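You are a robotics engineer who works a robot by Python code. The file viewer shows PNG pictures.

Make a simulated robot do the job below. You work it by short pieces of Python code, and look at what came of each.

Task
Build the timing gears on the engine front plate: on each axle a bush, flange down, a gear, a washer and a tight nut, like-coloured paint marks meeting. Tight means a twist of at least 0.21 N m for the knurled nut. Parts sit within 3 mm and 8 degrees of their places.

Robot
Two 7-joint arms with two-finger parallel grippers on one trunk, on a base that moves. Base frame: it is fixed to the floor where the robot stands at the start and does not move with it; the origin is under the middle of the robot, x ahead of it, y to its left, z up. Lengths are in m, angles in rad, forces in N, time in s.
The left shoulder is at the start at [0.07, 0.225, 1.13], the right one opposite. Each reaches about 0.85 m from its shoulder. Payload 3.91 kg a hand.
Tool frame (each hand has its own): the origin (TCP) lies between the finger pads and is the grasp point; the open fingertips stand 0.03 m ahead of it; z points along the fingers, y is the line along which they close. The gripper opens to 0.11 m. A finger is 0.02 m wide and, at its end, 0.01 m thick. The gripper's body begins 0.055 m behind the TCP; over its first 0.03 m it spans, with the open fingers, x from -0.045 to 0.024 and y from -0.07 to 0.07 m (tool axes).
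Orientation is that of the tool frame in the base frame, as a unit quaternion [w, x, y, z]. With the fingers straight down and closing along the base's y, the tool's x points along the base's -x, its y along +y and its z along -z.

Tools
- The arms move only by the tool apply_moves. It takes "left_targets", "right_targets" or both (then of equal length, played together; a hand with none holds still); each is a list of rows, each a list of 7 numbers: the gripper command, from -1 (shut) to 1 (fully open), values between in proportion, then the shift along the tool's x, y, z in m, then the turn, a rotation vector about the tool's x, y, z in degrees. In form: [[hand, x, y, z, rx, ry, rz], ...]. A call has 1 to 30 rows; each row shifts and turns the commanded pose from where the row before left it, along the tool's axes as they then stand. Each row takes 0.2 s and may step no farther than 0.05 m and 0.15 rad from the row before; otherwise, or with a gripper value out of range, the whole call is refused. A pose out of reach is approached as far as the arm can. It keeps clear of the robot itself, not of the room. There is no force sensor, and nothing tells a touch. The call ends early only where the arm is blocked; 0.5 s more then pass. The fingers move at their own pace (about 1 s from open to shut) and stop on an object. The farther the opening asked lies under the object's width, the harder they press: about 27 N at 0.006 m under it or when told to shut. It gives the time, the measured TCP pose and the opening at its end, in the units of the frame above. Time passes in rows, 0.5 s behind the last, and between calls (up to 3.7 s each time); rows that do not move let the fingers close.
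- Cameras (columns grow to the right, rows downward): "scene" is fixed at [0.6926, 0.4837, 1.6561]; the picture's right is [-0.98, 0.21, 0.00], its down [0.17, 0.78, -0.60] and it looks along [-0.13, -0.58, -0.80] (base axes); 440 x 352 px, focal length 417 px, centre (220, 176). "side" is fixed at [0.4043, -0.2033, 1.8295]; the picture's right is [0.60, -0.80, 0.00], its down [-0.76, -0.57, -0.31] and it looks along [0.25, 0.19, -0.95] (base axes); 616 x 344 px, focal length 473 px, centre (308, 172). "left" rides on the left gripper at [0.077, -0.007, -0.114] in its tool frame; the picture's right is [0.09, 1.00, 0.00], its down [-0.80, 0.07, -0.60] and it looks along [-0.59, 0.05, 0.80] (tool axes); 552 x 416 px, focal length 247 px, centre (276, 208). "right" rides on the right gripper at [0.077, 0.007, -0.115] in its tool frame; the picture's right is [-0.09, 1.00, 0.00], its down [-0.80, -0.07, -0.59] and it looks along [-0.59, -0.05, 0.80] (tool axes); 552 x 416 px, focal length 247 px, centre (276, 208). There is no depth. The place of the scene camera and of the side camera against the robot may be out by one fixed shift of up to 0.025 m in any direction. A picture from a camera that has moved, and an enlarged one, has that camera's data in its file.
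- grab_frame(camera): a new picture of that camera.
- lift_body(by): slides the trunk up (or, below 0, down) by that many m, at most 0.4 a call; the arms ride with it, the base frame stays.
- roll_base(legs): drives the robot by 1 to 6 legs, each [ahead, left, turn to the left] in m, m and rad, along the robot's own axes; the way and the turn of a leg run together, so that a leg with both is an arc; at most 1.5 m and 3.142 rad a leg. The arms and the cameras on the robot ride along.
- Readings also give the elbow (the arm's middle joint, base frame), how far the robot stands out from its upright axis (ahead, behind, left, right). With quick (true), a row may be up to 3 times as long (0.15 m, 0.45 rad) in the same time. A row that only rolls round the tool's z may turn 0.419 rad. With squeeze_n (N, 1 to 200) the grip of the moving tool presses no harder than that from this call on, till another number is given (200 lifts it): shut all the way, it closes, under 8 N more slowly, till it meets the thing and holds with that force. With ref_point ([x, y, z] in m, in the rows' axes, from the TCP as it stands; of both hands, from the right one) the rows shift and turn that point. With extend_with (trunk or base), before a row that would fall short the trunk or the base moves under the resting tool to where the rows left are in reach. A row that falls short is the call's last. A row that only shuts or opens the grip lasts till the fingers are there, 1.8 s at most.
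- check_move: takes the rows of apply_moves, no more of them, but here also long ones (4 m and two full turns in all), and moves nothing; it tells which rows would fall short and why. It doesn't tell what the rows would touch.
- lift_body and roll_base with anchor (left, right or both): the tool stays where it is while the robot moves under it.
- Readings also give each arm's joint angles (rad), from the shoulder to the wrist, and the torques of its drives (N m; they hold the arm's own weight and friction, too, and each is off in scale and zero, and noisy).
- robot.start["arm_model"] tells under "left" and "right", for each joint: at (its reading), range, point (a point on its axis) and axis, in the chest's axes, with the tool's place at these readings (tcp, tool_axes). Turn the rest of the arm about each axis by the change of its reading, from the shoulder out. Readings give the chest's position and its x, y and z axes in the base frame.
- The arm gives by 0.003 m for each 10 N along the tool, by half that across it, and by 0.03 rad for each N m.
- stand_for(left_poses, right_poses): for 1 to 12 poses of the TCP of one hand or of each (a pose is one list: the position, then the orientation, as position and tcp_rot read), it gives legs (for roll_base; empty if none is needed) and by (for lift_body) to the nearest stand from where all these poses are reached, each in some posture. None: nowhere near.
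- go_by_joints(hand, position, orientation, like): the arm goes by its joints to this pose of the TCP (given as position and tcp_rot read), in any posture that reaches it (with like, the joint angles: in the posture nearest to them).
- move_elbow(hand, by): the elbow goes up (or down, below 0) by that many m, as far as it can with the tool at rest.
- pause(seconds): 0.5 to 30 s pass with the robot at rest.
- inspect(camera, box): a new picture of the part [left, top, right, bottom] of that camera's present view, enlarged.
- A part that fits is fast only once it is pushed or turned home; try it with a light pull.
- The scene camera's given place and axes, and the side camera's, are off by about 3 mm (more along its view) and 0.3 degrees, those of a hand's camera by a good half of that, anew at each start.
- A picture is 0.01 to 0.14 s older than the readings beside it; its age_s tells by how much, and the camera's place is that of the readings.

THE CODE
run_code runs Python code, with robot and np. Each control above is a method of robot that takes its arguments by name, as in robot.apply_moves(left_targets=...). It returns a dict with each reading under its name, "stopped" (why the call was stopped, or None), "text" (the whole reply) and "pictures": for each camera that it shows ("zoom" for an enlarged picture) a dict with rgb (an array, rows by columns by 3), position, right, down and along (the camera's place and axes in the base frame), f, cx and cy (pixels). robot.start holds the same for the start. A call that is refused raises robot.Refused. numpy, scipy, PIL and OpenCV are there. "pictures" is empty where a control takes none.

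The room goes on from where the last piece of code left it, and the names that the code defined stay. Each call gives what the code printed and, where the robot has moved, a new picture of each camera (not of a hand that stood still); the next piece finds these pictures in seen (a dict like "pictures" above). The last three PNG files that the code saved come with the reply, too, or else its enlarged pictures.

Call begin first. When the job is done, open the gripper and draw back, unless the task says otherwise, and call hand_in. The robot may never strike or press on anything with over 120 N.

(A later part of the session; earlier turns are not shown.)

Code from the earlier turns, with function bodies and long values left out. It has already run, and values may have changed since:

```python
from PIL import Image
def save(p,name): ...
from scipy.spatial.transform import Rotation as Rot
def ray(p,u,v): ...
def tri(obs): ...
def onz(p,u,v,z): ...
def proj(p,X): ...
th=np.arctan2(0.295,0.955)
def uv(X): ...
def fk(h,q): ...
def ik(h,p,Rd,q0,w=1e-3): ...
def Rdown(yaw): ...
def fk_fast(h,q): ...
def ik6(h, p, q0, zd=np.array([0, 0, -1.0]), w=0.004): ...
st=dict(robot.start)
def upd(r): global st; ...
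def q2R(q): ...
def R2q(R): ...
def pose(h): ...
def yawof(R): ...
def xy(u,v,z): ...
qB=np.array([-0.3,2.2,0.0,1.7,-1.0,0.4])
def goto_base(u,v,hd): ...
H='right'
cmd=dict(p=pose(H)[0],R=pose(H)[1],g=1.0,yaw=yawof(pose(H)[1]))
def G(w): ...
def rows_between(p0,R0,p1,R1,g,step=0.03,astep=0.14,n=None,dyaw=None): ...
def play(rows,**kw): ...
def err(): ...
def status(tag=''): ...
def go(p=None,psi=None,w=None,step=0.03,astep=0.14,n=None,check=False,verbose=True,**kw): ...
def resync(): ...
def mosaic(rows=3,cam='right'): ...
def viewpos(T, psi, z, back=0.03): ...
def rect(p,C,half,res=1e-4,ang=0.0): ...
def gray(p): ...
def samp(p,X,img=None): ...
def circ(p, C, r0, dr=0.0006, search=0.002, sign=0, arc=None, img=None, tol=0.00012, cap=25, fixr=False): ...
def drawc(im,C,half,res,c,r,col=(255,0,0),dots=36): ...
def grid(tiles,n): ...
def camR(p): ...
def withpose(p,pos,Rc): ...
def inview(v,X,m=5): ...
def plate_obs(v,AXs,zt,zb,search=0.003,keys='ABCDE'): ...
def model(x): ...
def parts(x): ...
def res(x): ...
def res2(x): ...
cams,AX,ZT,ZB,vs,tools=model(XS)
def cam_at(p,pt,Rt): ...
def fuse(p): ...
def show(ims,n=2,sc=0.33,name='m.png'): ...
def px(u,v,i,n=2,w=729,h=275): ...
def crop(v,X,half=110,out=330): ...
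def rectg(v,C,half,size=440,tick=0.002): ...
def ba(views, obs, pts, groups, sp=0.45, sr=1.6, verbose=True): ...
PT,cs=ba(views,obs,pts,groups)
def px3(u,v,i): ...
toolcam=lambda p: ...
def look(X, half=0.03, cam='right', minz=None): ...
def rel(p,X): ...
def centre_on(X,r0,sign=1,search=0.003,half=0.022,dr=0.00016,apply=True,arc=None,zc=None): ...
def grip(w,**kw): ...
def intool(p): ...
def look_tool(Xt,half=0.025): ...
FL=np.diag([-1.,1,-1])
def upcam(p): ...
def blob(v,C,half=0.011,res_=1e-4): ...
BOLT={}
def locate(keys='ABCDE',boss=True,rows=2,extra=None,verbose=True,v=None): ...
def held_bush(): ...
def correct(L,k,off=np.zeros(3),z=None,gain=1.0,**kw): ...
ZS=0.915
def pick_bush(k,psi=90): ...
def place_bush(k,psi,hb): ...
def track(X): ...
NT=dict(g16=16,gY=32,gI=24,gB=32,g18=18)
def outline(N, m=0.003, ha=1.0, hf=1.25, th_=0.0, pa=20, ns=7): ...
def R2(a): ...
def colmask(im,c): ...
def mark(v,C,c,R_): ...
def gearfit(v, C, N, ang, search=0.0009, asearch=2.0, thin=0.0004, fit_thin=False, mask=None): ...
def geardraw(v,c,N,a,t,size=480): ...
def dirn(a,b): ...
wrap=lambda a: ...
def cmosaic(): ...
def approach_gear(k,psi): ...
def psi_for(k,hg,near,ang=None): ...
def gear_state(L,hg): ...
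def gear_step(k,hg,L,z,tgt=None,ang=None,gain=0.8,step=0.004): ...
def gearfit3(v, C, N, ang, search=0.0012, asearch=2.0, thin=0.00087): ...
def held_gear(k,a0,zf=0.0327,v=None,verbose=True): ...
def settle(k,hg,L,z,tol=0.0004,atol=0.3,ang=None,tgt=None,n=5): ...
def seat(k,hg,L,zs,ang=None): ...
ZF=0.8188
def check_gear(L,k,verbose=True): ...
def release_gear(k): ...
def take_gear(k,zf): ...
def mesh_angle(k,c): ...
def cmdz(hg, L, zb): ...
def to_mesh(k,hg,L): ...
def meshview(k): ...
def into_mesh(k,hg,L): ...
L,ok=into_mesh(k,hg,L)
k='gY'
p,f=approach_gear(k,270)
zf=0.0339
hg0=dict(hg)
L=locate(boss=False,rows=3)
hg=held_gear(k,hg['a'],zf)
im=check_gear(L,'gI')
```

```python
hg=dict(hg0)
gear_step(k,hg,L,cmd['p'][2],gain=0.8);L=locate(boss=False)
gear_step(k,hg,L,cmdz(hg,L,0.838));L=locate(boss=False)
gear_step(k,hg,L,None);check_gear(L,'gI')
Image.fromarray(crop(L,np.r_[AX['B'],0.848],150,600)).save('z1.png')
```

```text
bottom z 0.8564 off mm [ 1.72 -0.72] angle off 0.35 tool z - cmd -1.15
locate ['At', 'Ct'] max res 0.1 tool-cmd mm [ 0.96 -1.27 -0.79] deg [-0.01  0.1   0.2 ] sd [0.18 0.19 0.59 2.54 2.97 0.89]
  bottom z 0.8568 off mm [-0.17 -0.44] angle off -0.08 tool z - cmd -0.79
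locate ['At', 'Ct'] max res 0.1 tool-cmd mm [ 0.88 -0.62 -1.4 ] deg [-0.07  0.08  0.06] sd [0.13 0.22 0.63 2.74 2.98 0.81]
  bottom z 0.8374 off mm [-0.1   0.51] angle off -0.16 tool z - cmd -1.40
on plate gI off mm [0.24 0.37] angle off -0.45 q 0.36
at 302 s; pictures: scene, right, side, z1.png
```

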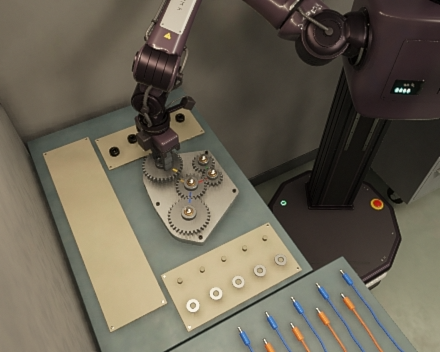

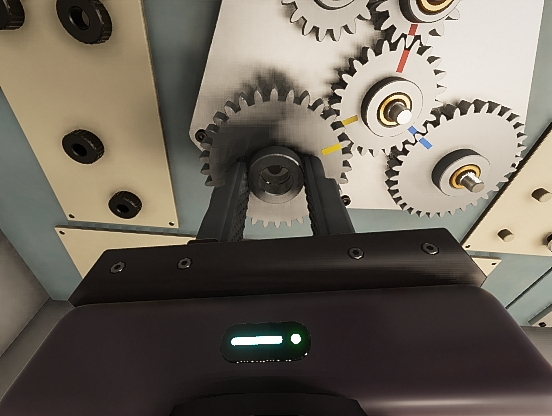

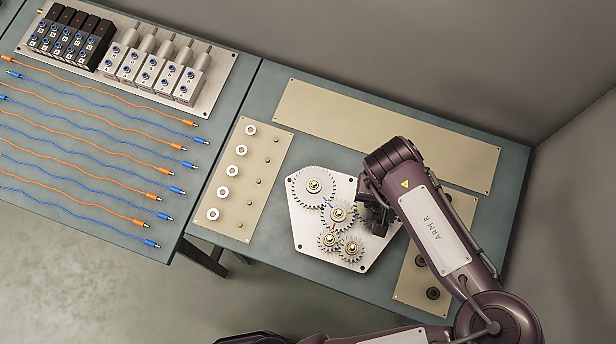

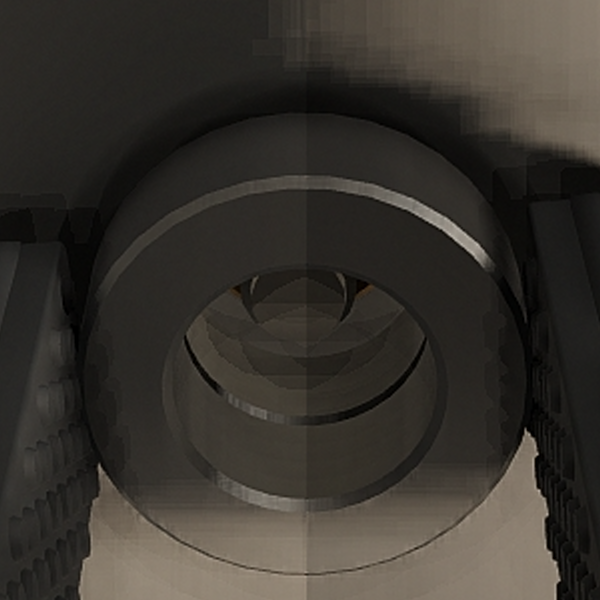

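```python
L=to_mesh(k,hg,L)
held_gear(k,hg['a'],zf)
save(meshview(k),'z2.png')
```

```text
mesh angle off nominal -0.15
  bottom z 0.8374 off mm [-0.1   0.51] angle off -0.01 tool z - cmd -1.40
  bottom z 0.8369 off mm [0.22 1.34] angle off 0.03 tool z - cmd -2.49
  bottom z 0.8367 off mm [-0.1  -0.59] angle off -0.00 tool z - cmd -1.30
  bottom z 0.8365 off mm [-0.09 -0.34] angle off 0.01 tool z - cmd -1.49
  bottom z 0.8365 off mm [-0.09 -0.34] angle off 0.01 tool z - cmd -1.49
  bottom z 0.8292 off mm [-0.03  0.04] angle off 0.02 tool z - cmd -1.26
on plate gI off mm [0.4  0.52] angle off -0.12 q 0.50
  bottom z 0.8215 off mm [ 0.69 -0.26] angle off 0.17 tool z - cmd -1.31
  bottom z 0.8206 off mm [-0.05  0.08] angle off 0.61 tool z - cmd -2.17
  bottom z 0.8208 off mm [ 0.   -0.21] angle off 0.47 tool z - cmd -1.93
  bottom z 0.8203 off mm [-0.04  0.1 ] angle off 0.16 tool z - cmd -2.46
held gY face [  0.42   0.06 -33.9 ] ang -251.36 q 0.44 hub (array([  0.73,  -0.05, -20.5 ]), 10.96, 0.58)
at 306 s; pictures: scene, right, side, z2.png
```

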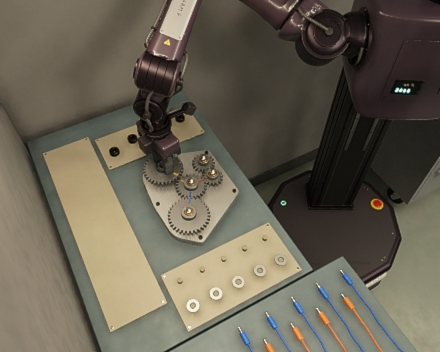

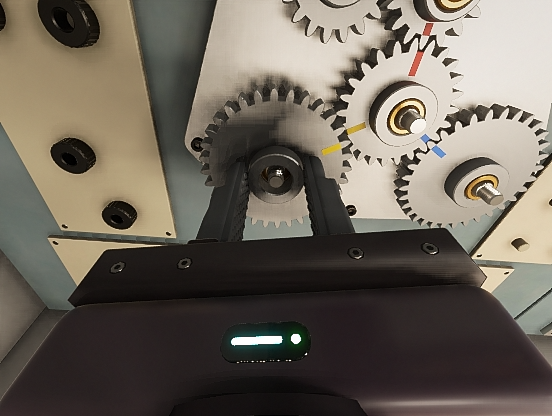

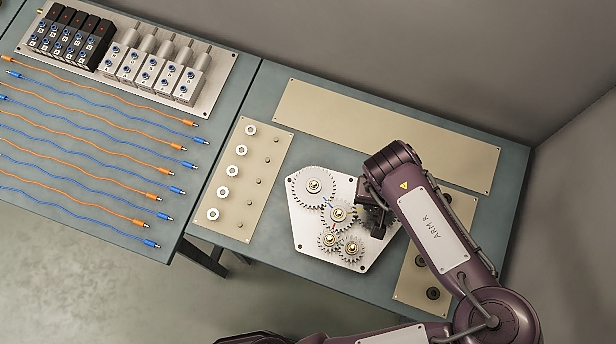

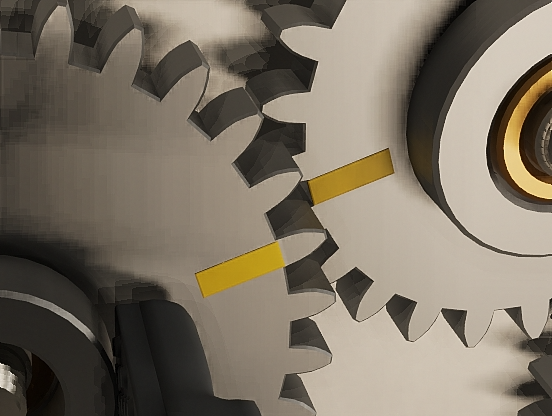

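```python
L,ok=into_mesh(k,hg,L);print(ok)
held_gear(k,hg['a'],zf);check_gear(L,'gI')
save(meshview(k),'z1.png')
```

```text
bottom z 0.8186 off mm [0.28 0.02] angle off -0.49 tool z - cmd -1.88
  bottom z 0.8164 off mm [ 0.3  -0.12] angle off -0.52 tool z - cmd -1.59
  bottom z 0.8119 off mm [-0.28 -0.52] angle off -0.65 tool z - cmd -1.55
  bottom z 0.8091 off mm [ 0.26 -0.61] angle off -0.65 tool z - cmd -0.90
  bottom z 0.8071 off mm [ 0.59 -0.46] angle off -0.66 tool z - cmd -0.39
True
held gY face [  0.41   0.08 -33.9 ] ang -251.38 q 0.39 hub (array([  0.49,   0.01, -20.5 ]), 11.15, 0.78)
on plate gI off mm [0.25 0.2 ] angle off -0.57 q 0.50
at 310 s; pictures: scene, right, side, z1.png
```

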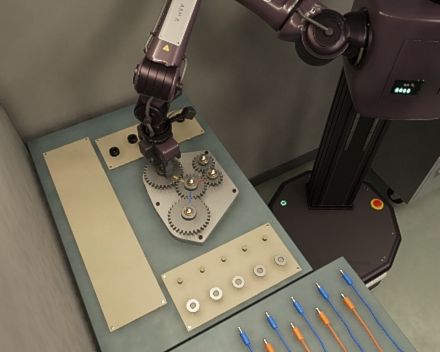

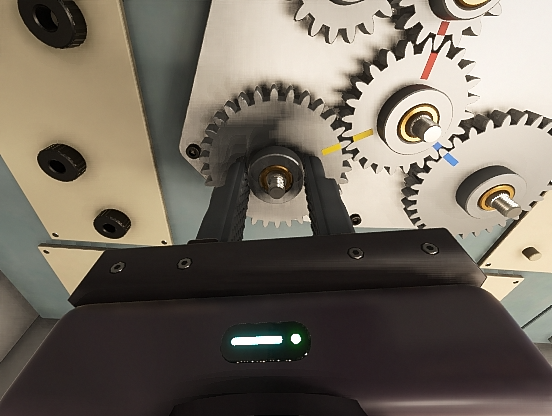

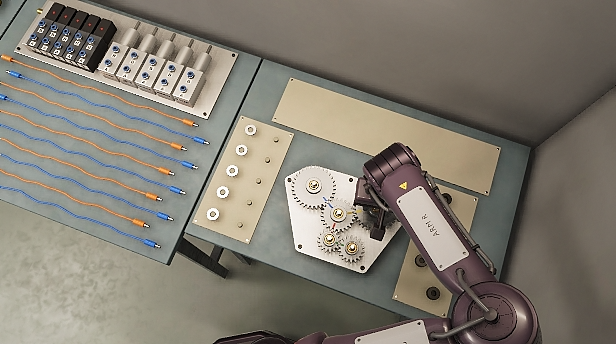

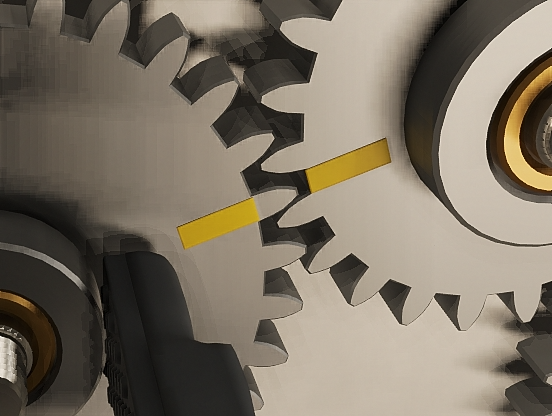

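```python
go(cmd['p']-[0,0,0.0012],verbose=False);L=locate(boss=False);gear_step(k,hg,L,None)
L,im=release_gear('gY')
BOLT.pop(2)
go(viewpos(xy(0.59,-0.30,0),0,0.95,0.03),psi=10,w=0.11)
L=locate(boss=False,rows=2)
for kk in NT: check_gear(L,kk)
Image.fromarray(rect(L,xy(0.59,-0.30,ZF),0.135,2.6e-4,th-np.pi/2)).save('m.png')
```

```text
locate ['b2', 'Bt', 'Ct'] max res 0.4 tool-cmd mm [ 0.81 -0.85 -0.14] deg [-0.21 -0.22  0.36] sd [0.09 0.06 0.1  1.79 3.25 1.47]
  bottom z 0.8061 off mm [-0.26 -0.38] angle off -0.64 tool z - cmd -0.14
locate ['b2', 'At', 'Ct'] max res 0.2 tool-cmd mm [ 0.67 -1.35 -1.3 ] deg [-0.23 -0.07 -0.12] sd [0.18 0.12 0.14 1.14 2.21 0.76]
on plate gY off mm [-0.01 -0.42] angle off -1.18 q 0.38
 p [ 0.6825 -0.1036  0.9498] psi 10.0 err mm [ 1.58  0.05 -0.2 ] deg [0.   0.   0.02] w 0.1101 q [ 0.67  2.26 -0.86  2.06 -1.26  0.43  2.51] elb [ 0.42 -0.51  1.28] zc 1.1305
locate ['b1', 'At', 'Bt', 'Ct'] max res 0.8 tool-cmd mm [ 0.58 -2.18 -0.68] deg [-0.11 -0.24  0.04] sd [0.22 0.21 0.18 1.77 2.09 0.81]
on plate g16 off mm [ 0.5  -0.28] angle off 1.33 q 0.31
on plate gY off mm [-0.08 -0.16] angle off -1.20 q 0.43
on plate gI off mm [0.2  0.47] angle off -0.60 q 0.49
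on plate gB off mm [-0.01  0.43] angle off 1.13 q 0.41
on plate g18 off mm [ 0.05 -0.7 ] angle off -2.30 q 0.25
at 315 s; pictures: scene, right, side, m.png
```

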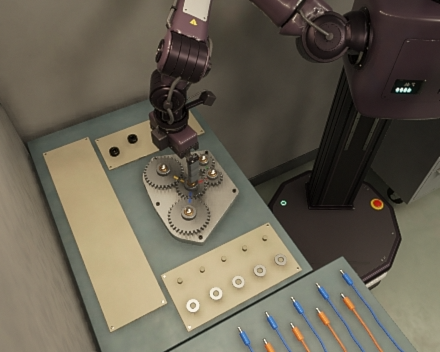

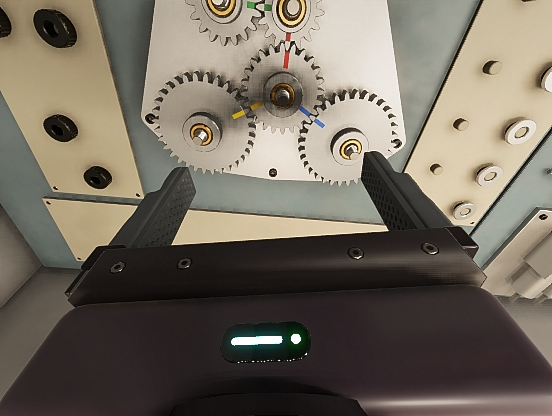

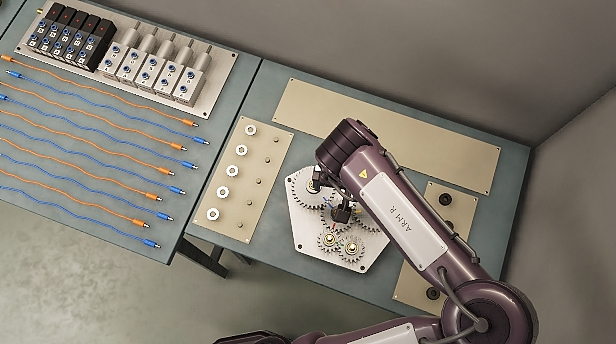

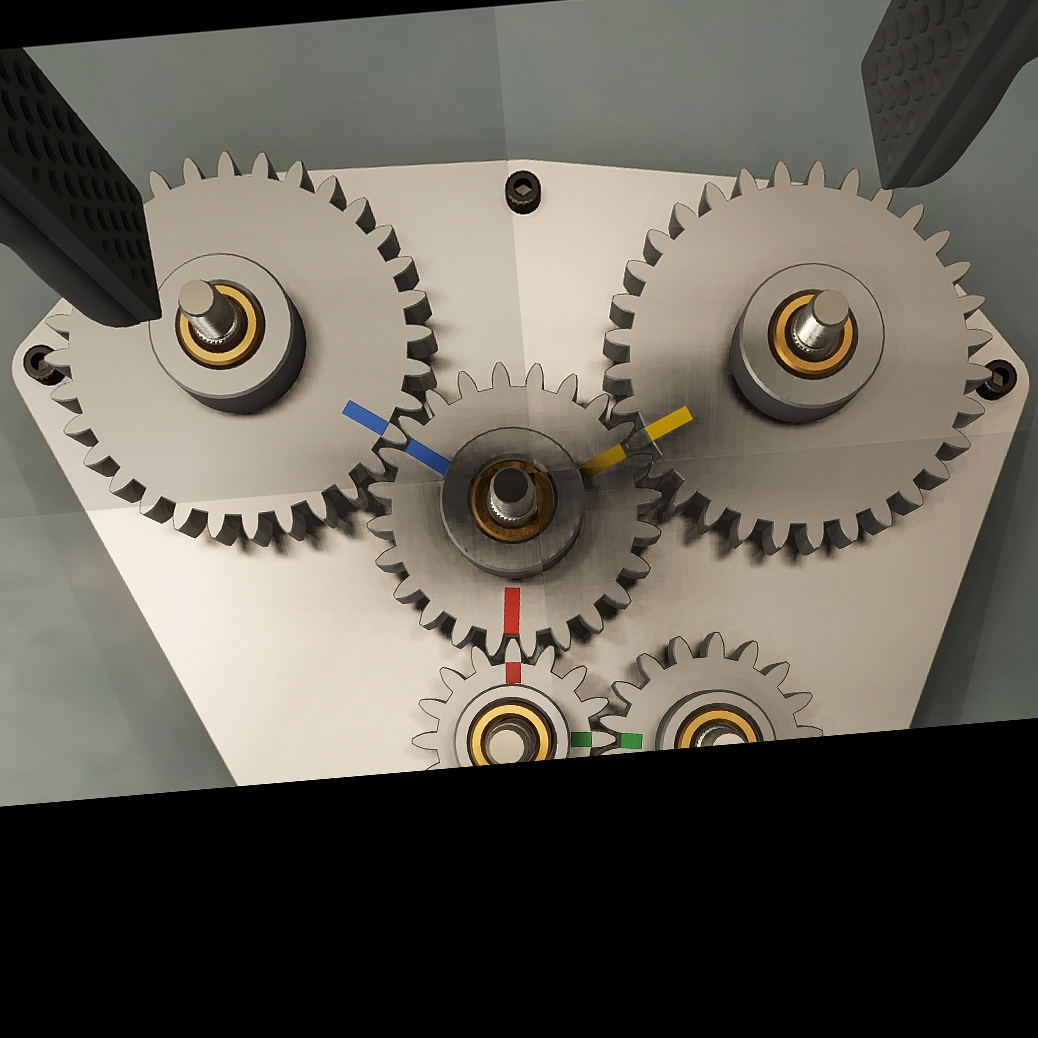

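```python
# washer thickness from the lower edge, on the side that faces the camera
for i,kk in [(0,'w1'),(1,'w5'),(2,'w5'),(1,'w4')]:
    v=cs[i];X=PT[kk];d=v['position'][:2]-X[:2];a=np.arctan2(d[1],d[0])+np.linspace(-0.5,0.5,21)
    zs=np.arange(0.790,0.7985,0.0001);Pp=np.stack([X[0]+0.014*np.cos(a),X[1]+0.014*np.sin(a)],-1)
    prof=np.array([np.nanmean(samp(v,np.c_[Pp,np.full(21,z)])) for z in zs]);g=np.abs(np.gradient(prof))
    pk=[j for j in range(1,len(g)-1) if g[j]>g[j-1] and g[j]>=g[j+1] and g[j]>1.5]
    print(kk,[(round(zs[j]*1e3,1),round(g[j],1)) for j in pk])
def approach_washer(n,psi=90):
    b=PT['w%d'%n]
    go(np.r_[cmd['p'][:2],ZS],verbose=False)
    go(np.r_[b[:2],ZS],psi=psi,w=0.042,verbose=False)
    go(np.r_[b[:2],0.84],verbose=False)
    p,f,d=centre_on(b,0.00712)
    assert f[2]>0.6 and np.linalg.norm(d)<0.005
    return p,f,d
p,f,d=approach_washer(3);status();save(p,'z1.png')
f2=circ(p,f[0],0.0134,dr=0.0002,search=0.0005,sign=-1);print(f2)
```

```text
w1 [(np.float64(793.3), np.float32(2.1)), (np.float64(794.7), np.float32(21.3)), (np.float64(797.3), np.float32(3.1))]
w5 [(np.float64(794.7), np.float32(17.4))]
w5 [(np.float64(794.7), np.float32(18.4)), (np.float64(797.3), np.float32(2.2))]
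w4 [(np.float64(794.8), np.float32(12.6)), (np.float64(797.4), np.float32(3.2))]
seen [595.94 149.34 797.99] r 7.169 q 1.00 in tool [-1.78  0.45 41.17]
 p [0.5961 0.1472 0.8385] psi 90.0 err mm [-0.99 -0.93 -1.5 ] deg [ 0.18 -0.14  0.08] w 0.0424 q [-0.79  2.28  0.31  1.72 -0.9   0.38  1.73] elb [ 0.53 -0.28  1.26] zc 1.1312
(array([0.5959, 0.1493, 0.798 ]), np.float64(0.013319938746914997), 1.0)
at 319 s; pictures: scene, right, side, z1.png
```

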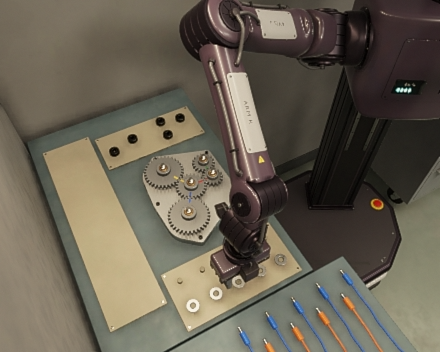

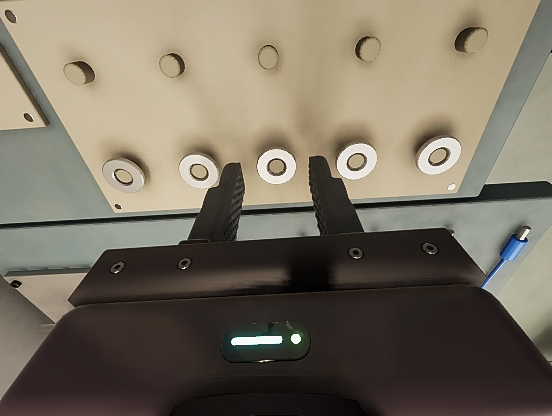

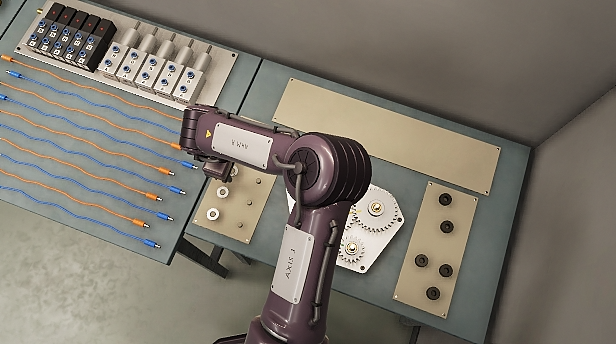

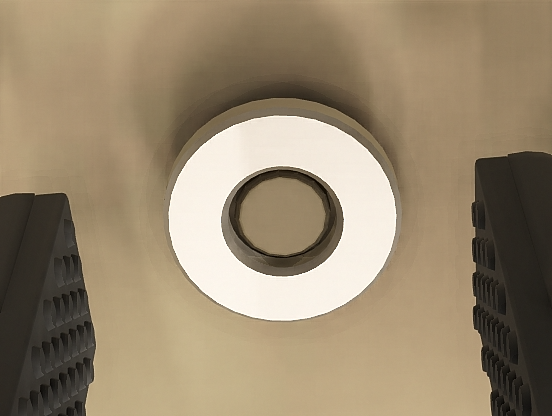

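```python
def washer_in_tool(z0,p=None):
    p=look_tool([0,0,z0],0.02) if p is None else p;u_=upcam(p)
    f=circ(u_,[0,0,-z0],0.00715,dr=0.00016,search=0.003,sign=1);f2=circ(u_,f[0],0.01335,dr=0.0003,search=0.0004,sign=-1)
    zc=u_['position'][2];z=zc-(zc+z0)*0.01025/((f[1]+f2[1])/2);c=onz(u_,*proj(u_,f[0]),z)
    print('  washer in tool',np.round(FL@c*1e3,2),'q',round(f[2],2),round(f2[2],2),'r',round(f[1]*1e3,3),round(f2[1]*1e3,3))
    return FL@c,f[2],p
def take_washer(d):
    go(np.r_[(cmd['p']+d)[:2],0.8245],step=0.006,verbose=False)
    for i in range(3):
        c,q,p=washer_in_tool(0.026)
        e=cmd['R']@(c-[0,0,0.0255])
        if np.linalg.norm(e[:2])<0.0008 and abs(e[2])<0.0006: break
        assert np.linalg.norm(e)<0.004
        go(cmd['p']+0.8*e,verbose=False)
    w=grip(0.016);print('width',w);assert 0.024<w<0.03
    go(cmd['p']+[0,0,0.012],step=0.004,verbose=False)
    go(np.r_[cmd['p'][:2],0.90],verbose=False)
    c,q,p=washer_in_tool(c[2]);assert q>0.6
    return c,p
cw,p=take_washer(d);save(p,'z1.png')
```

```text
washer in tool [ 0.11  0.53 27.06] q 1.0 1.0 r 7.12 13.226
  washer in tool [ 0.01  0.08 25.8 ] q 1.0 1.0 r 7.183 13.347
width 0.0271
  washer in tool [ 0.24 -0.01 25.35] q 1.0 1.0 r 7.198 13.368
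at 324 s; pictures: scene, right, side, z1.png
```

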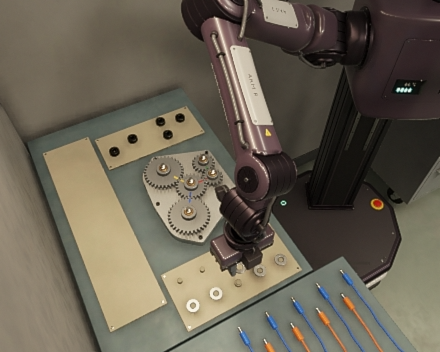

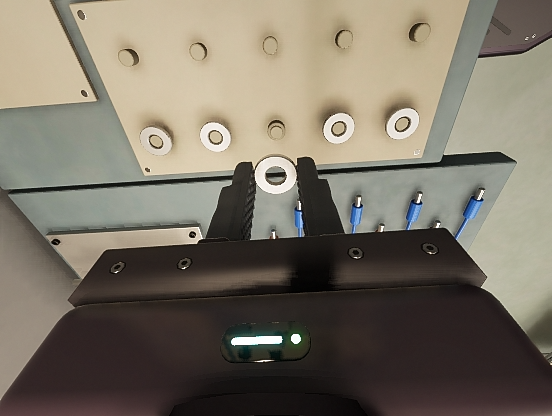

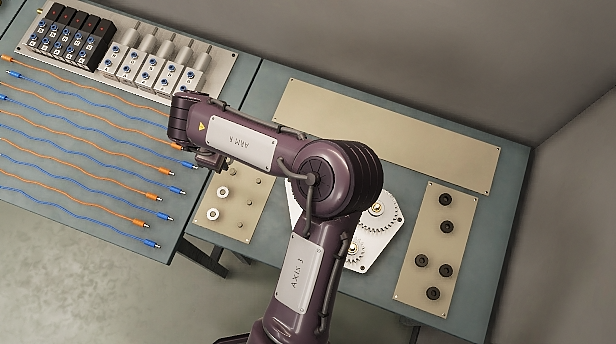

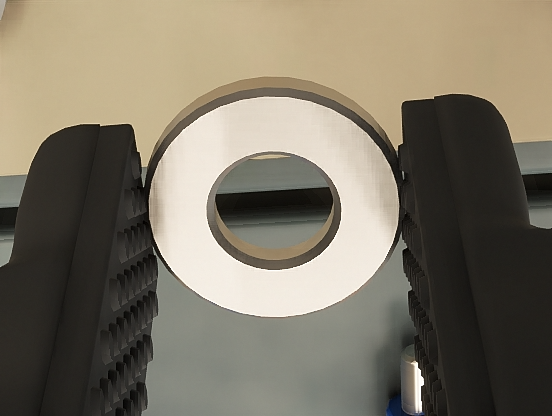

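```python
def place_washer(k,psi,cw):
    off=cw+[0,0,0.004]
    go(np.r_[AX[k],0.90],psi=psi,verbose=False)
    go(np.r_[AX[k],0.884],verbose=False);L=locate(boss=False)
    bz=lambda L:(L['tool'][0]+L['tool'][1]@off)[2]
    for i in range(4):
        pt,Rt=L['tool']
        if np.linalg.norm(AX[k]-(pt+Rt@off)[:2])<0.0005: break
        correct(L,k,off,cmd['p'][2]+0.8515-bz(L),gain=0.75);L=locate(boss=False,verbose=False)
    for zb in (0.842,0.8365,0.834):
        correct(L,k,off,cmd['p'][2]+zb-bz(L),gain=0.6,step=0.003);L=locate(boss=False,verbose=False)
        assert abs(bz(L)-zb)<0.0015,bz(L)
    pt,Rt=L['tool'];print('before release: off',np.round(((pt+Rt@off)[:2]-AX[k])*1e3,2),'bottom',round(bz(L),4))
    grip(0.038);go(np.r_[cmd['p'][:2],0.90],step=0.012,verbose=False)
    L=locate(boss=False,verbose=False)
    f=circ(L,np.r_[AX[k],0.8368],0.01335,dr=0.0002,search=0.002,sign=-1);print('placed',k,(f[0][:2]-AX[k])*1e3,f[1:])
    return crop(L,np.r_[AX[k],0.835],130,400)
Image.fromarray(place_washer('C',120,cw)).save('z1.png')
```

```text
locate ['b1', 'b4', 'Bt', 'Ct', 'Et'] max res 0.7 tool-cmd mm [ 2.09 -0.87 -2.49] deg [-0.06  0.05 -0.2 ] sd [0.06 0.05 0.08 1.07 1.21 0.4 ]
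  off axis mm [ 2.26 -1.05] true z 0.8815
  off axis mm [ 0.28 -0.67] true z 0.8819
  off axis mm [-0.53  0.58] true z 0.8805
  off axis mm [-0.81  0.25] true z 0.8811
  off axis mm [-0.37  0.28] true z 0.8812
  off axis mm [ 0.64 -1.1 ] true z 0.8714
  off axis mm [0.56 0.01] true z 0.8658
before release: off [ 0.03 -0.41] bottom 0.8343
placed C [0.031  0.2242] (np.float64(0.013269202365960292), 0.875)
at 333 s; pictures: scene, right, side, z1.png
```

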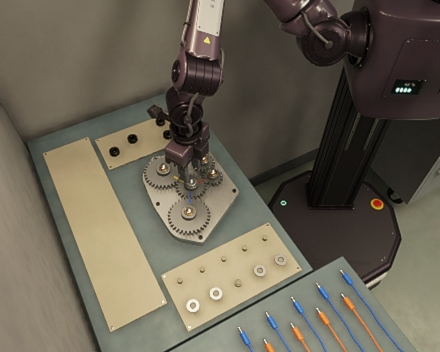

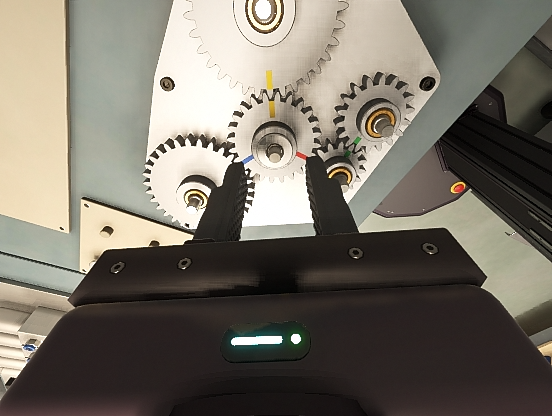

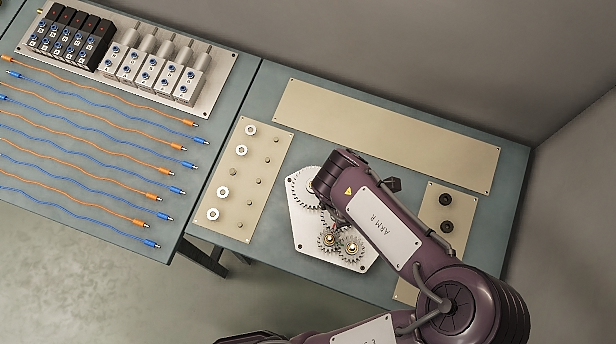

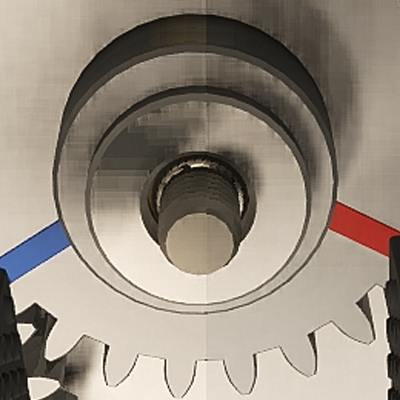

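```python
cmd['p']=cmd['p']+[0.0012,-0.0006,-0.0012]
ims=[]
for n,kx,ps_ in [(2,'A',80),(1,'B',40)]:
    p,f,d=approach_washer(n);cw,p=take_washer(d);ims.append(place_washer(kx,ps_,cw))
Image.fromarray(grid(ims,2)).save('z1.png')
```

```text
seen [649.65 164.26 797.99] r 7.158 q 1.00 in tool [-0.78 -0.21 41.7 ]
  washer in tool [ 0.5  -0.22 27.26] q 1.0 1.0 r 7.115 13.202
  washer in tool [ 0.52  0.15 26.09] q 1.0 1.0 r 7.17 13.316
width 0.0269
  washer in tool [-0.17 -0.01 25.11] q 1.0 1.0 r 7.227 13.417
locate ['b1', 'b3', 'Ct'] max res 0.2 tool-cmd mm [ 0.12  0.05 -0.8 ] deg [-0.02  0.05 -0.01] sd [0.08 0.07 0.15 1.23 0.8  0.52]
  off axis mm [0.08 0.21] true z 0.8832
  off axis mm [-0.42 -0.36] true z 0.8718
  off axis mm [0.14 0.13] true z 0.8656
before release: off [0.14 0.5 ] bottom 0.8345
placed A [0.1148 0.3958] (np.float64(0.01327699639476964), 0.7916666666666666)
seen [702.33 179.64 797.99] r 7.170 q 1.00 in tool [-0.55  0.13 41.83]
  washer in tool [ 0.18 -0.28 26.94] q 1.0 1.0 r 7.13 13.232
  washer in tool [ 0.76 -0.72 26.11] q 1.0 1.0 r 7.175 13.31
  washer in tool [ 0.12 -0.41 25.64] q 1.0 1.0 r 7.199 13.354
width 0.0271
  washer in tool [-0.4   0.05 24.68] q 1.0 1.0 r 7.222 13.421
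locate ['b3', 'Ct', 'Dt', 'Et'] max res 15.6 tool-cmd mm [-0.98 -0.94 -1.65] deg [0.24 0.17 0.1 ] sd [0.11 0.11 0.27 1.57 2.13 0.68]
  off axis mm [-0.9  -0.46] true z 0.8824
  off axis mm [0.14 0.31] true z 0.8799
  off axis mm [0.83 0.02] true z 0.872
  off axis mm [0.15 0.44] true z 0.8656
before release: off [-0.04 -0.24] bottom 0.8336
placed B [-0.0174 -0.349 ] (np.float64(0.013290264425304883), 0.8916666666666667)
at 367 s; pictures: scene, right, side, z1.png
```

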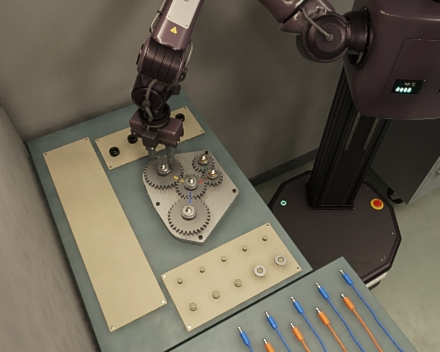

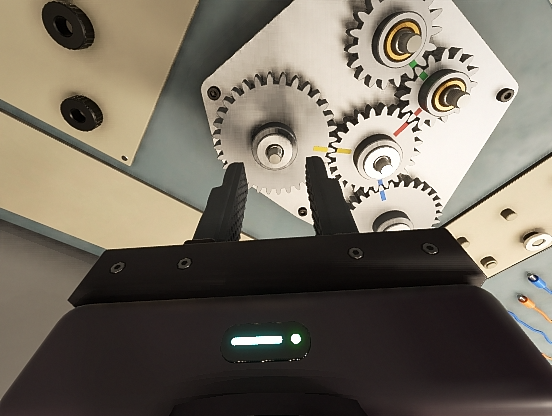

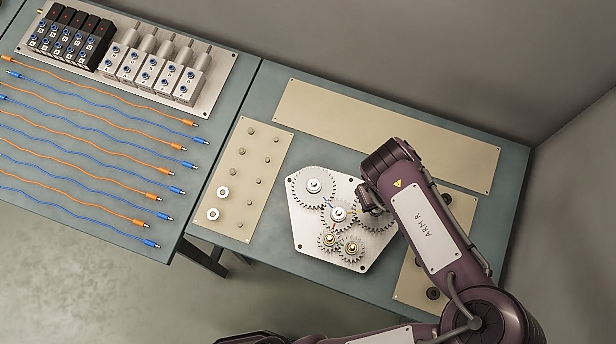

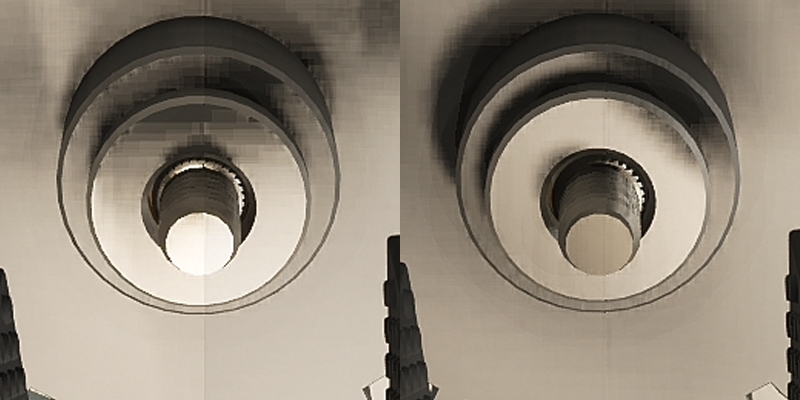

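```python
ims=[]
for n,kx,ps_ in [(4,'E',200),(5,'D',170)]:
    p,f,d=approach_washer(n);cw,p=take_washer(d);ims.append(place_washer(kx,ps_,cw))
Image.fromarray(grid(ims,2)).save('z1.png')
```

```text
seen [543.94 132.75 797.99] r 7.142 q 1.00 in tool [ 0.2   0.47 41.94]
  washer in tool [-0.56 -0.52 27.09] q 1.0 1.0 r 7.118 13.224
  washer in tool [-1.16 -0.5  25.69] q 1.0 1.0 r 7.187 13.358
  washer in tool [-0.36 -0.16 25.39] q 1.0 1.0 r 7.204 13.385
width 0.0268
  washer in tool [-0.23  0.04 25.04] q 1.0 1.0 r 7.192 13.359
locate ['b3', 'Ct', 'Dt'] max res 0.4 tool-cmd mm [ 0.73 -0.64 -1.53] deg [ 0.02  0.22 -0.02] sd [0.08 0.09 0.22 1.78 1.73 0.86]
  off axis mm [ 0.46 -0.8 ] true z 0.8825
  off axis mm [-0.64  0.15] true z 0.881
  off axis mm [-0.03  0.12] true z 0.8804
  off axis mm [-0.29 -0.36] true z 0.872
  off axis mm [ 0.43 -0.42] true z 0.866
before release: off [0.12 0.07] bottom 0.8332
placed E [0.1688 0.3011] (np.float64(0.013286457233145834), 0.9833333333333333)
seen [491.63 118.07 797.99] r 7.177 q 1.00 in tool [-0.87  0.31 41.14]
  washer in tool [ 1.19  0.5  26.39] q 1.0 1.0 r 7.155 13.289
  washer in tool [-0.65 -0.45 25.48] q 1.0 1.0 r 7.202 13.375
width 0.0266
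  washer in tool [-0.34 -0.01 25.55] q 1.0 1.0 r 7.169 13.32
locate ['b4', 'At', 'Ct', 'Dt', 'Et'] max res 0.4 tool-cmd mm [ 2.1  -0.68 -2.49] deg [-0.    0.09 -0.11] sd [0.08 0.06 0.08 0.97 1.7  0.4 ]
  off axis mm [ 1.71 -0.71] true z 0.8815
  off axis mm [0.41 0.58] true z 0.8821
  off axis mm [-0.79  0.72] true z 0.8814
  off axis mm [-0.59 -0.32] true z 0.8803
  off axis mm [-0.27 -0.45] true z 0.8812
  off axis mm [0.23 0.71] true z 0.8718
  off axis mm [0.48 0.17] true z 0.8659
before release: off [-0.33  0.21] bottom 0.8341
placed D [0.0225 0.165 ] (np.float64(0.013267610214971765), 1.0)
at 407 s; pictures: scene, right, side, z1.png
```

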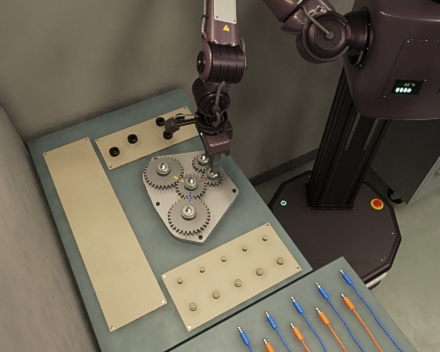

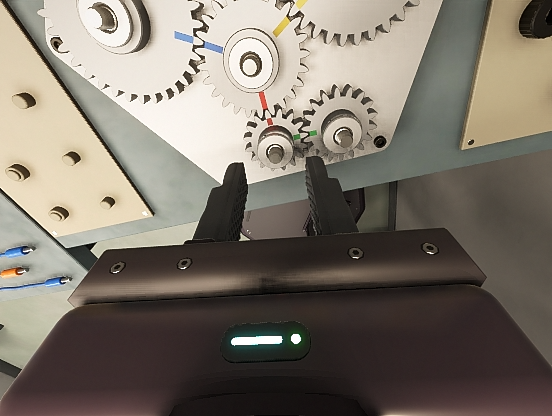

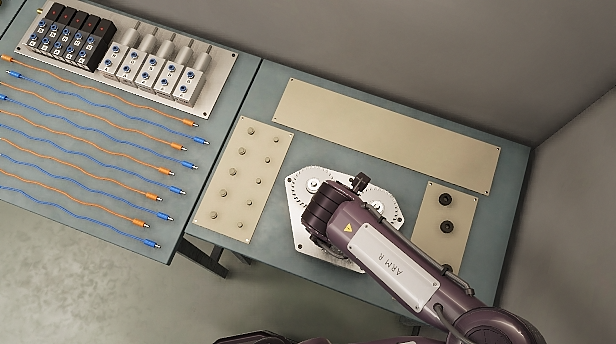

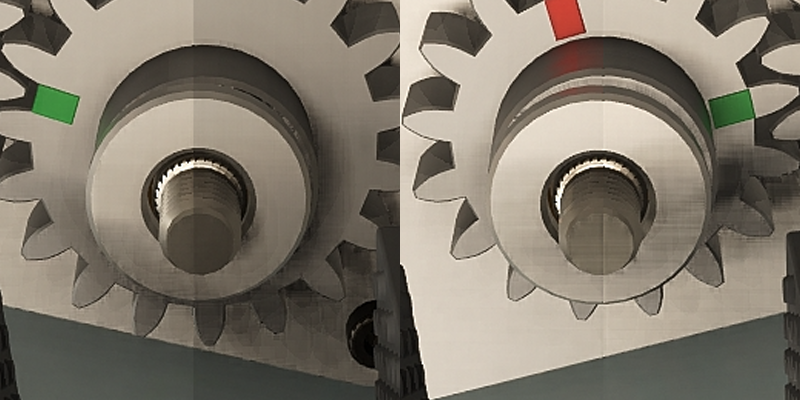

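```python
cmd['p']=cmd['p']+[0.0004,-0.0004,-0.0012]
go(np.r_[cmd['p'][:2],ZS],w=0.11,verbose=False)
NV=[]
for (u,v_,z,psi) in [(0.57,-0.47,0.91,200),(0.56,-0.55,0.90,270),(0.68,-0.55,0.90,270),(0.64,-0.50,0.91,190)]:
    go(xy(u,v_,z),psi=psi); NV.append(fuse(mosaic(2)))
show(NV)
```

```text
p [ 0.6843 -0.2803  0.9098] psi 200.0 err mm [ 0.98  0.53 -0.2 ] deg [ 0.04  0.25 -0.08] w 0.1101 q [ 1.15  2.57 -1.41  2.05 -1.34  0.28 -1.33] elb [ 0.31 -0.58  1.23] zc 1.1294
 p [ 0.6892 -0.2965  0.9076] psi 270.0 err mm [-8.18 63.72  7.6 ] deg [ -0.12   0.24 -54.34] w 0.1101 q [ 1.28  2.57 -1.43  2.   -1.45  0.22 -1.68] elb [ 0.3  -0.59  1.2 ] zc 1.1294
 p [ 0.7836 -0.3694  0.9084] psi 270.0 err mm [-28.44 -44.6    8.4 ] deg [ -0.12   0.24 -54.34] w 0.1101 q [ 1.    2.42 -1.54  1.53 -1.23  0.44 -1.96] elb [ 0.36 -0.56  1.24] zc 1.131
 p [ 0.7827 -0.3055  0.9179] psi 190.0 err mm [ 23.64 -16.66   7.9 ] deg [ -0.49   0.49 -54.71] w 0.1101 q [ 0.92  2.37 -1.4   1.62 -1.24  0.44 -0.38] elb [ 0.37 -0.55  1.26] zc 1.1296
at 414 s; pictures: scene, right, side, m.png
```

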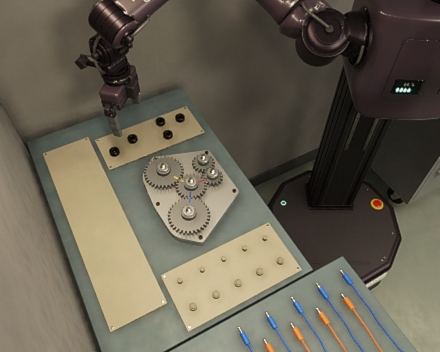

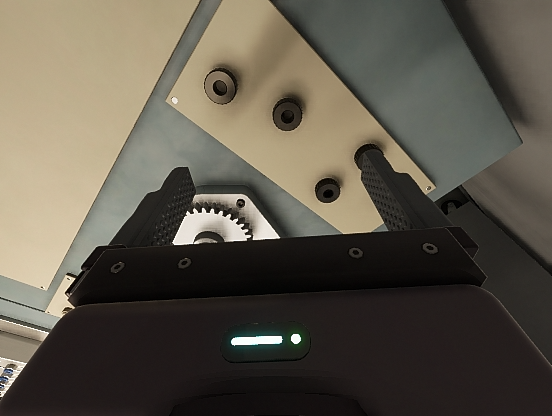

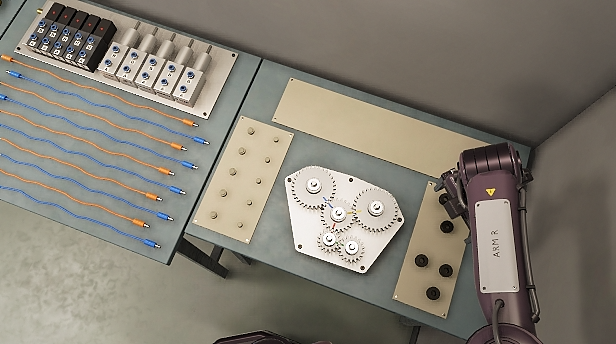

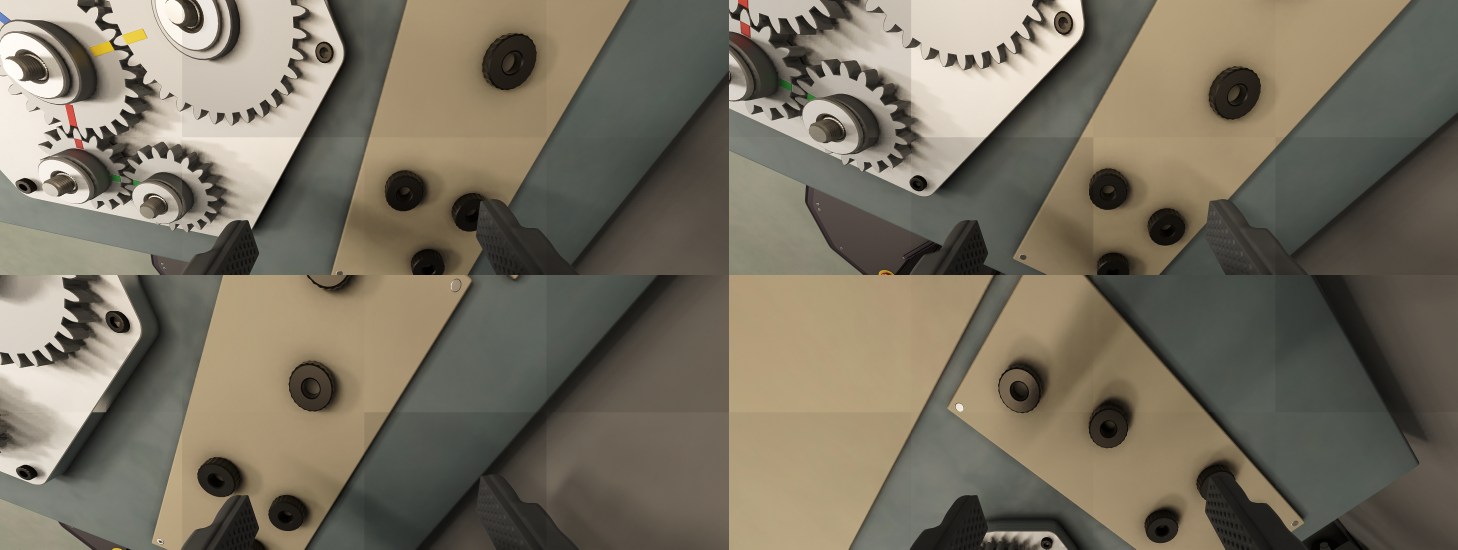

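```python
print(st['text'])
def resync():
    p,R=pose(H);d=(yawof(R)-cmd['yaw']+np.pi)%(2*np.pi)-np.pi
    cmd['yaw']+=d;cmd['R']=Rdown(cmd['yaw']);cmd['p']=p
resync();status()
def play(rows,**kw):
    r=None
    for i in range(0,len(rows),30):
        r=upd(robot.apply_moves(right_targets=rows[i:i+30],**kw))
        if r['stopped'] or 'short' in r['text']: print(r['text']);resync();raise RuntimeError('stopped or short')
    return r
go_raw=go
def go(*a,tol=0.007,**kw):
    r=go_raw(*a,**kw)
    if r is not None:
        e=err()
        if np.linalg.norm(e[0])>tol*1e3 or np.linalg.norm(e[1])>4: print(r['text']);print(e);raise RuntimeError('off the commanded pose')
    return r
pn=dict(n1=(0.71,-0.515,0.82),n2=(0.65,-0.536,0.82),n3=(0.559,-0.50,0.82),n4=(0.556,-0.557,0.82),n5=(0.5,-0.541,0.82),n5h=(0.5,-0.541,0.90),A=(0.635,-0.227,0.87),Ah=(0.635,-0.227,0.91),B=(0.633,-0.372,0.87),D=(0.532,-0.298,0.87),E=(0.531,-0.349,0.87),Eh=(0.531,-0.349,0.91))
for ub,vb,hd,zc in [(0.054,-0.135,0.5,1.13),(0.03,-0.15,0.55,1.13),(0.05,-0.11,0.4,1.13)]:
    print('stand',ub,vb,hd,zc, 'shoulder',np.array([ub,vb,0])+Rot.from_euler('z',hd).as_matrix()@[0.066,-0.225,0])
    for n,(u,v_,z) in pn.items():
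        Rz=Rot.from_euler('z',-hd).as_matrix()
        q,e,mg,el,y0=ik6('right',Rz@np.array([u-ub,v_-vb,z-zc]),qB)
        print('  ',n,np.round(q,2),round(e,4),round(mg,2),np.round(Rz.T@el+[ub,vb,zc],2),round(y0+np.degrees(hd)))
```

```text
clock: 414.2
left_position: [0.0797, 0.2835, 1.0483]
left_tcp_rot: [-0.001, -0.622, 0.783, 0.0]
left_gripper_width: 0.1101
left_joint angles: [2.323, 0.468, -2.033, 1.63, -1.463, 0.651, 2.611]
left_joint torques: [16.13, -1.13, 6.88, -4.46, 0.04, 0.08, -0.06]
left_elbow: [-0.1695, 0.1213, 1.3125]
right_position: [0.7827, -0.3055, 0.9179]
right_tcp_rot: [0.003, 0.971, -0.238, -0.005]
right_gripper_width: 0.1101
right_joint angles: [0.916, 2.372, -1.4, 1.621, -1.236, 0.44, -0.382]
right_joint torques: [-3.66, 7.09, 6.6, -3.07, 0.06, 0.03, -0.17]
right_elbow: [0.5198, -0.4143, 1.2559]
right joints allow a turn about the tool's z of: [3.491, -3.84]
trunk travel left (down, up): [-0.625, 0.315]
robot x, y, heading: [0.104, -0.2241, 1.341]
stands out: [0.544, 0.265, 0.419, 0.781]
chest position: [0.1061, -0.2238, 1.1296]
chest axes: [[0.2246, 0.9744, -0.0023], [-0.9744, 0.2246, 0.0017], [0.0022, 0.0019, 1.0]]
 p [ 0.7827 -0.3055  0.9179] psi 135.3 err mm [0. 0. 0.] deg [-0.2   0.64  0.  ] w 0.1101 q [ 0.92  2.37 -1.4   1.62 -1.24  0.44 -0.38] elb [ 0.37 -0.55  1.26] zc 1.1296
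stand 0.054 -0.135 0.5 1.13 shoulder [ 0.2198 -0.3008  0.    ]
   n1 [-0.74  2.07 -0.1   1.22 -0.79  0.63] 0.0001 0.41 [ 0.44 -0.48  1.22] 124
   n2 [-0.27  1.98 -0.46  1.45 -0.87  0.47] 0.0 0.59 [ 0.39 -0.52  1.23] 119
   n3 [ 0.29  2.05 -0.93  1.87 -0.87  0.27] 0.0 0.51 [ 0.33 -0.55  1.25] 125
   n4 [ 0.37  2.06 -1.08  1.76 -0.85  0.34] 0.0 0.5 [ 0.32 -0.56  1.25] 117
   n5 [ 0.63  2.16 -1.3   1.97 -0.87  0.23] 0.0 0.4 [ 0.27 -0.57  1.26] 117
   n5h [ 0.67  2.31 -1.13  2.02 -1.06  0.37] 0.0 0.26 [ 0.23 -0.56  1.28] 115
   A [-0.76  2.29  0.42  1.79 -1.    0.38] 0.0001 0.28 [ 0.46 -0.42  1.26] 162
   Ah [-0.66  2.3   0.41  1.8  -1.07  0.45] 0.0001 0.27 [ 0.45 -0.43  1.28] 161
   B [-0.34  2.11 -0.11  1.8  -0.98  0.39] 0.0 0.45 [ 0.4  -0.49  1.27] 142
   D [-0.2   2.1  -0.08  2.22 -1.02  0.24] 0.0 0.29 [ 0.39 -0.51  1.27] 161
   E [ 0.07  2.1  -0.4   2.21 -1.01  0.24] 0.0 0.3 [ 0.35 -0.53  1.28] 152
   Eh [ 0.16  2.16 -0.38  2.23 -1.06  0.35] 0.0 0.28 [ 0.33 -0.53  1.29] 152
stand 0.03 -0.15 0.55 1.13 shoulder [ 0.2039 -0.3073  0.    ]
   n1 [-0.78  2.08 -0.13  1.16 -0.74  0.68] 0.0001 0.37 [ 0.44 -0.47  1.22] 126
   n2 [-0.3   1.97 -0.46  1.39 -0.86  0.5 ] 0.0 0.6 [ 0.39 -0.52  1.23] 120
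   n3 [ 0.27  2.05 -0.93  1.83 -0.87  0.29] 0.0 0.52 [ 0.33 -0.55  1.25] 126
   n4 [ 0.35  2.06 -1.08  1.72 -0.84  0.36] 0.0 0.51 [ 0.32 -0.56  1.25] 118
   n5 [ 0.61  2.16 -1.3   1.94 -0.87  0.25] 0.0 0.41 [ 0.27 -0.57  1.26] 118
   n5h [ 0.66  2.3  -1.13  1.98 -1.05  0.38] 0.0 0.26 [ 0.23 -0.56  1.28] 117
   A [-0.77  2.28  0.39  1.72 -0.99  0.41] 0.0001 0.28 [ 0.45 -0.42  1.26] 161
   Ah [-0.67  2.3   0.39  1.73 -1.06  0.48] 0.0001 0.27 [ 0.44 -0.42  1.28] 159
   B [-0.36  2.11 -0.12  1.74 -0.98  0.41] 0.0 0.46 [ 0.4  -0.49  1.27] 142
   D [-0.21  2.1  -0.1   2.16 -1.01  0.26] 0.0 0.35 [ 0.38 -0.5   1.27] 161
   E [ 0.05  2.1  -0.4   2.16 -1.    0.26] 0.0 0.36 [ 0.35 -0.53  1.28] 152
   Eh [ 0.14  2.17 -0.38  2.17 -1.06  0.37] 0.0 0.34 [ 0.33 -0.52  1.29] 152
stand 0.05 -0.11 0.4 1.13 shoulder [ 0.1984 -0.2915  0.    ]
   n1 [-0.96  2.23 -0.03  1.11 -0.63  0.75] 0.0002 0.19 [ 0.44 -0.45  1.22] 129
   n2 [-0.63  2.03 -0.12  1.33 -0.85  0.54] 0.0001 0.52 [ 0.39 -0.5   1.23] 118
   n3 [-0.01  2.01 -0.62  1.78 -0.88  0.31] 0.0 0.55 [ 0.32 -0.54  1.25] 123
   n4 [ 0.06  2.01 -0.76  1.66 -0.85  0.38] 0.0 0.56 [ 0.31 -0.54  1.25] 115
   n5 [ 0.4   2.08 -1.06  1.88 -0.87  0.27] 0.0 0.49 [ 0.27 -0.56  1.25] 116
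   n5h [ 0.46  2.22 -0.94  1.93 -1.02  0.41] 0.0 0.34 [ 0.23 -0.55  1.29] 115
   A [-0.87  2.36  0.52  1.7  -1.01  0.41] 0.0001 0.2 [ 0.44 -0.41  1.26] 158
   Ah [-0.78  2.37  0.53  1.71 -1.08  0.48] 0.0001 0.2 [ 0.43 -0.41  1.28] 157
   B [-0.56  2.16  0.11  1.7  -0.99  0.42] 0.0 0.4 [ 0.39 -0.48  1.26] 139
   D [-0.39  2.13  0.11  2.14 -1.02  0.26] 0.0 0.37 [ 0.37 -0.49  1.27] 158
   E [-0.16  2.1  -0.17  2.13 -1.    0.27] 0.0 0.39 [ 0.34 -0.51  1.27] 149
   Eh [-0.05  2.16 -0.18  2.15 -1.05  0.37] 0.0 0.37 [ 0.32 -0.51  1.29] 149
at 414 s; pictures: none, as the robot has not moved
```

```python
go(xy(0.66,-0.40,0.98),psi=150,verbose=False)
go(xy(0.58,-0.05,0.99),psi=180)
r=goto_base(0.04,-0.14,0.52);print(r['text'])
cmd['yaw']=yawof(pose(H)[1])%(2*np.pi);resync();status()
```

```text
p [0.5665 0.1236 0.9892] psi 180.0 err mm [-2.42  0.19 -0.8 ] deg [-0.26  0.19  0.2 ] w 0.1101 q [-0.33  2.36  0.24  1.88 -1.12  0.64  0.16] elb [ 0.48 -0.33  1.33] zc 1.1293
clock: 421.5
left_position: [0.3086, 0.3325, 1.0494]
left_tcp_rot: [-0.001, -0.402, 0.916, -0.001]
left_gripper_width: 0.1101
left_joint angles: [2.325, 0.469, -2.03, 1.639, -1.463, 0.649, 2.618]
left_joint torques: [15.95, -1.4, 7.33, -4.8, 0.01, 0.06, -0.05]
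left_elbow: [0.0119, 0.3112, 1.3113]
right_position: [0.6547, -0.0492, 0.9885]
right_tcp_rot: [0.002, 0.994, -0.107, -0.003]
right_gripper_width: 0.1101
right_joint angles: [-0.326, 2.363, 0.241, 1.878, -1.119, 0.641, 0.162]
right_joint torques: [11.28, 4.95, 5.42, -4.52, -0.03, -0.03, -0.12]
right_elbow: [0.5021, -0.3002, 1.3292]
trunk travel left (down, up): [-0.625, 0.315]
robot x, y, heading: [0.0797, -0.1252, 0.831]
stands out: [0.544, 0.265, 0.421, 0.512]
chest position: [0.082, -0.1216, 1.1306]
chest axes: [[0.6772, 0.7358, -0.004], [-0.7358, 0.6772, 0.0004], [0.003, 0.0027, 1.0]]
 p [ 0.6547 -0.0492  0.9885] psi 150.5 err mm [0. 0. 0.] deg [-0.19  0.37  0.  ] w 0.1101 q [-0.33  2.36  0.24  1.88 -1.12  0.64  0.16] elb [ 0.39 -0.44  1.33] zc 1.1306
at 421 s; pictures: scene, right, left, side
```

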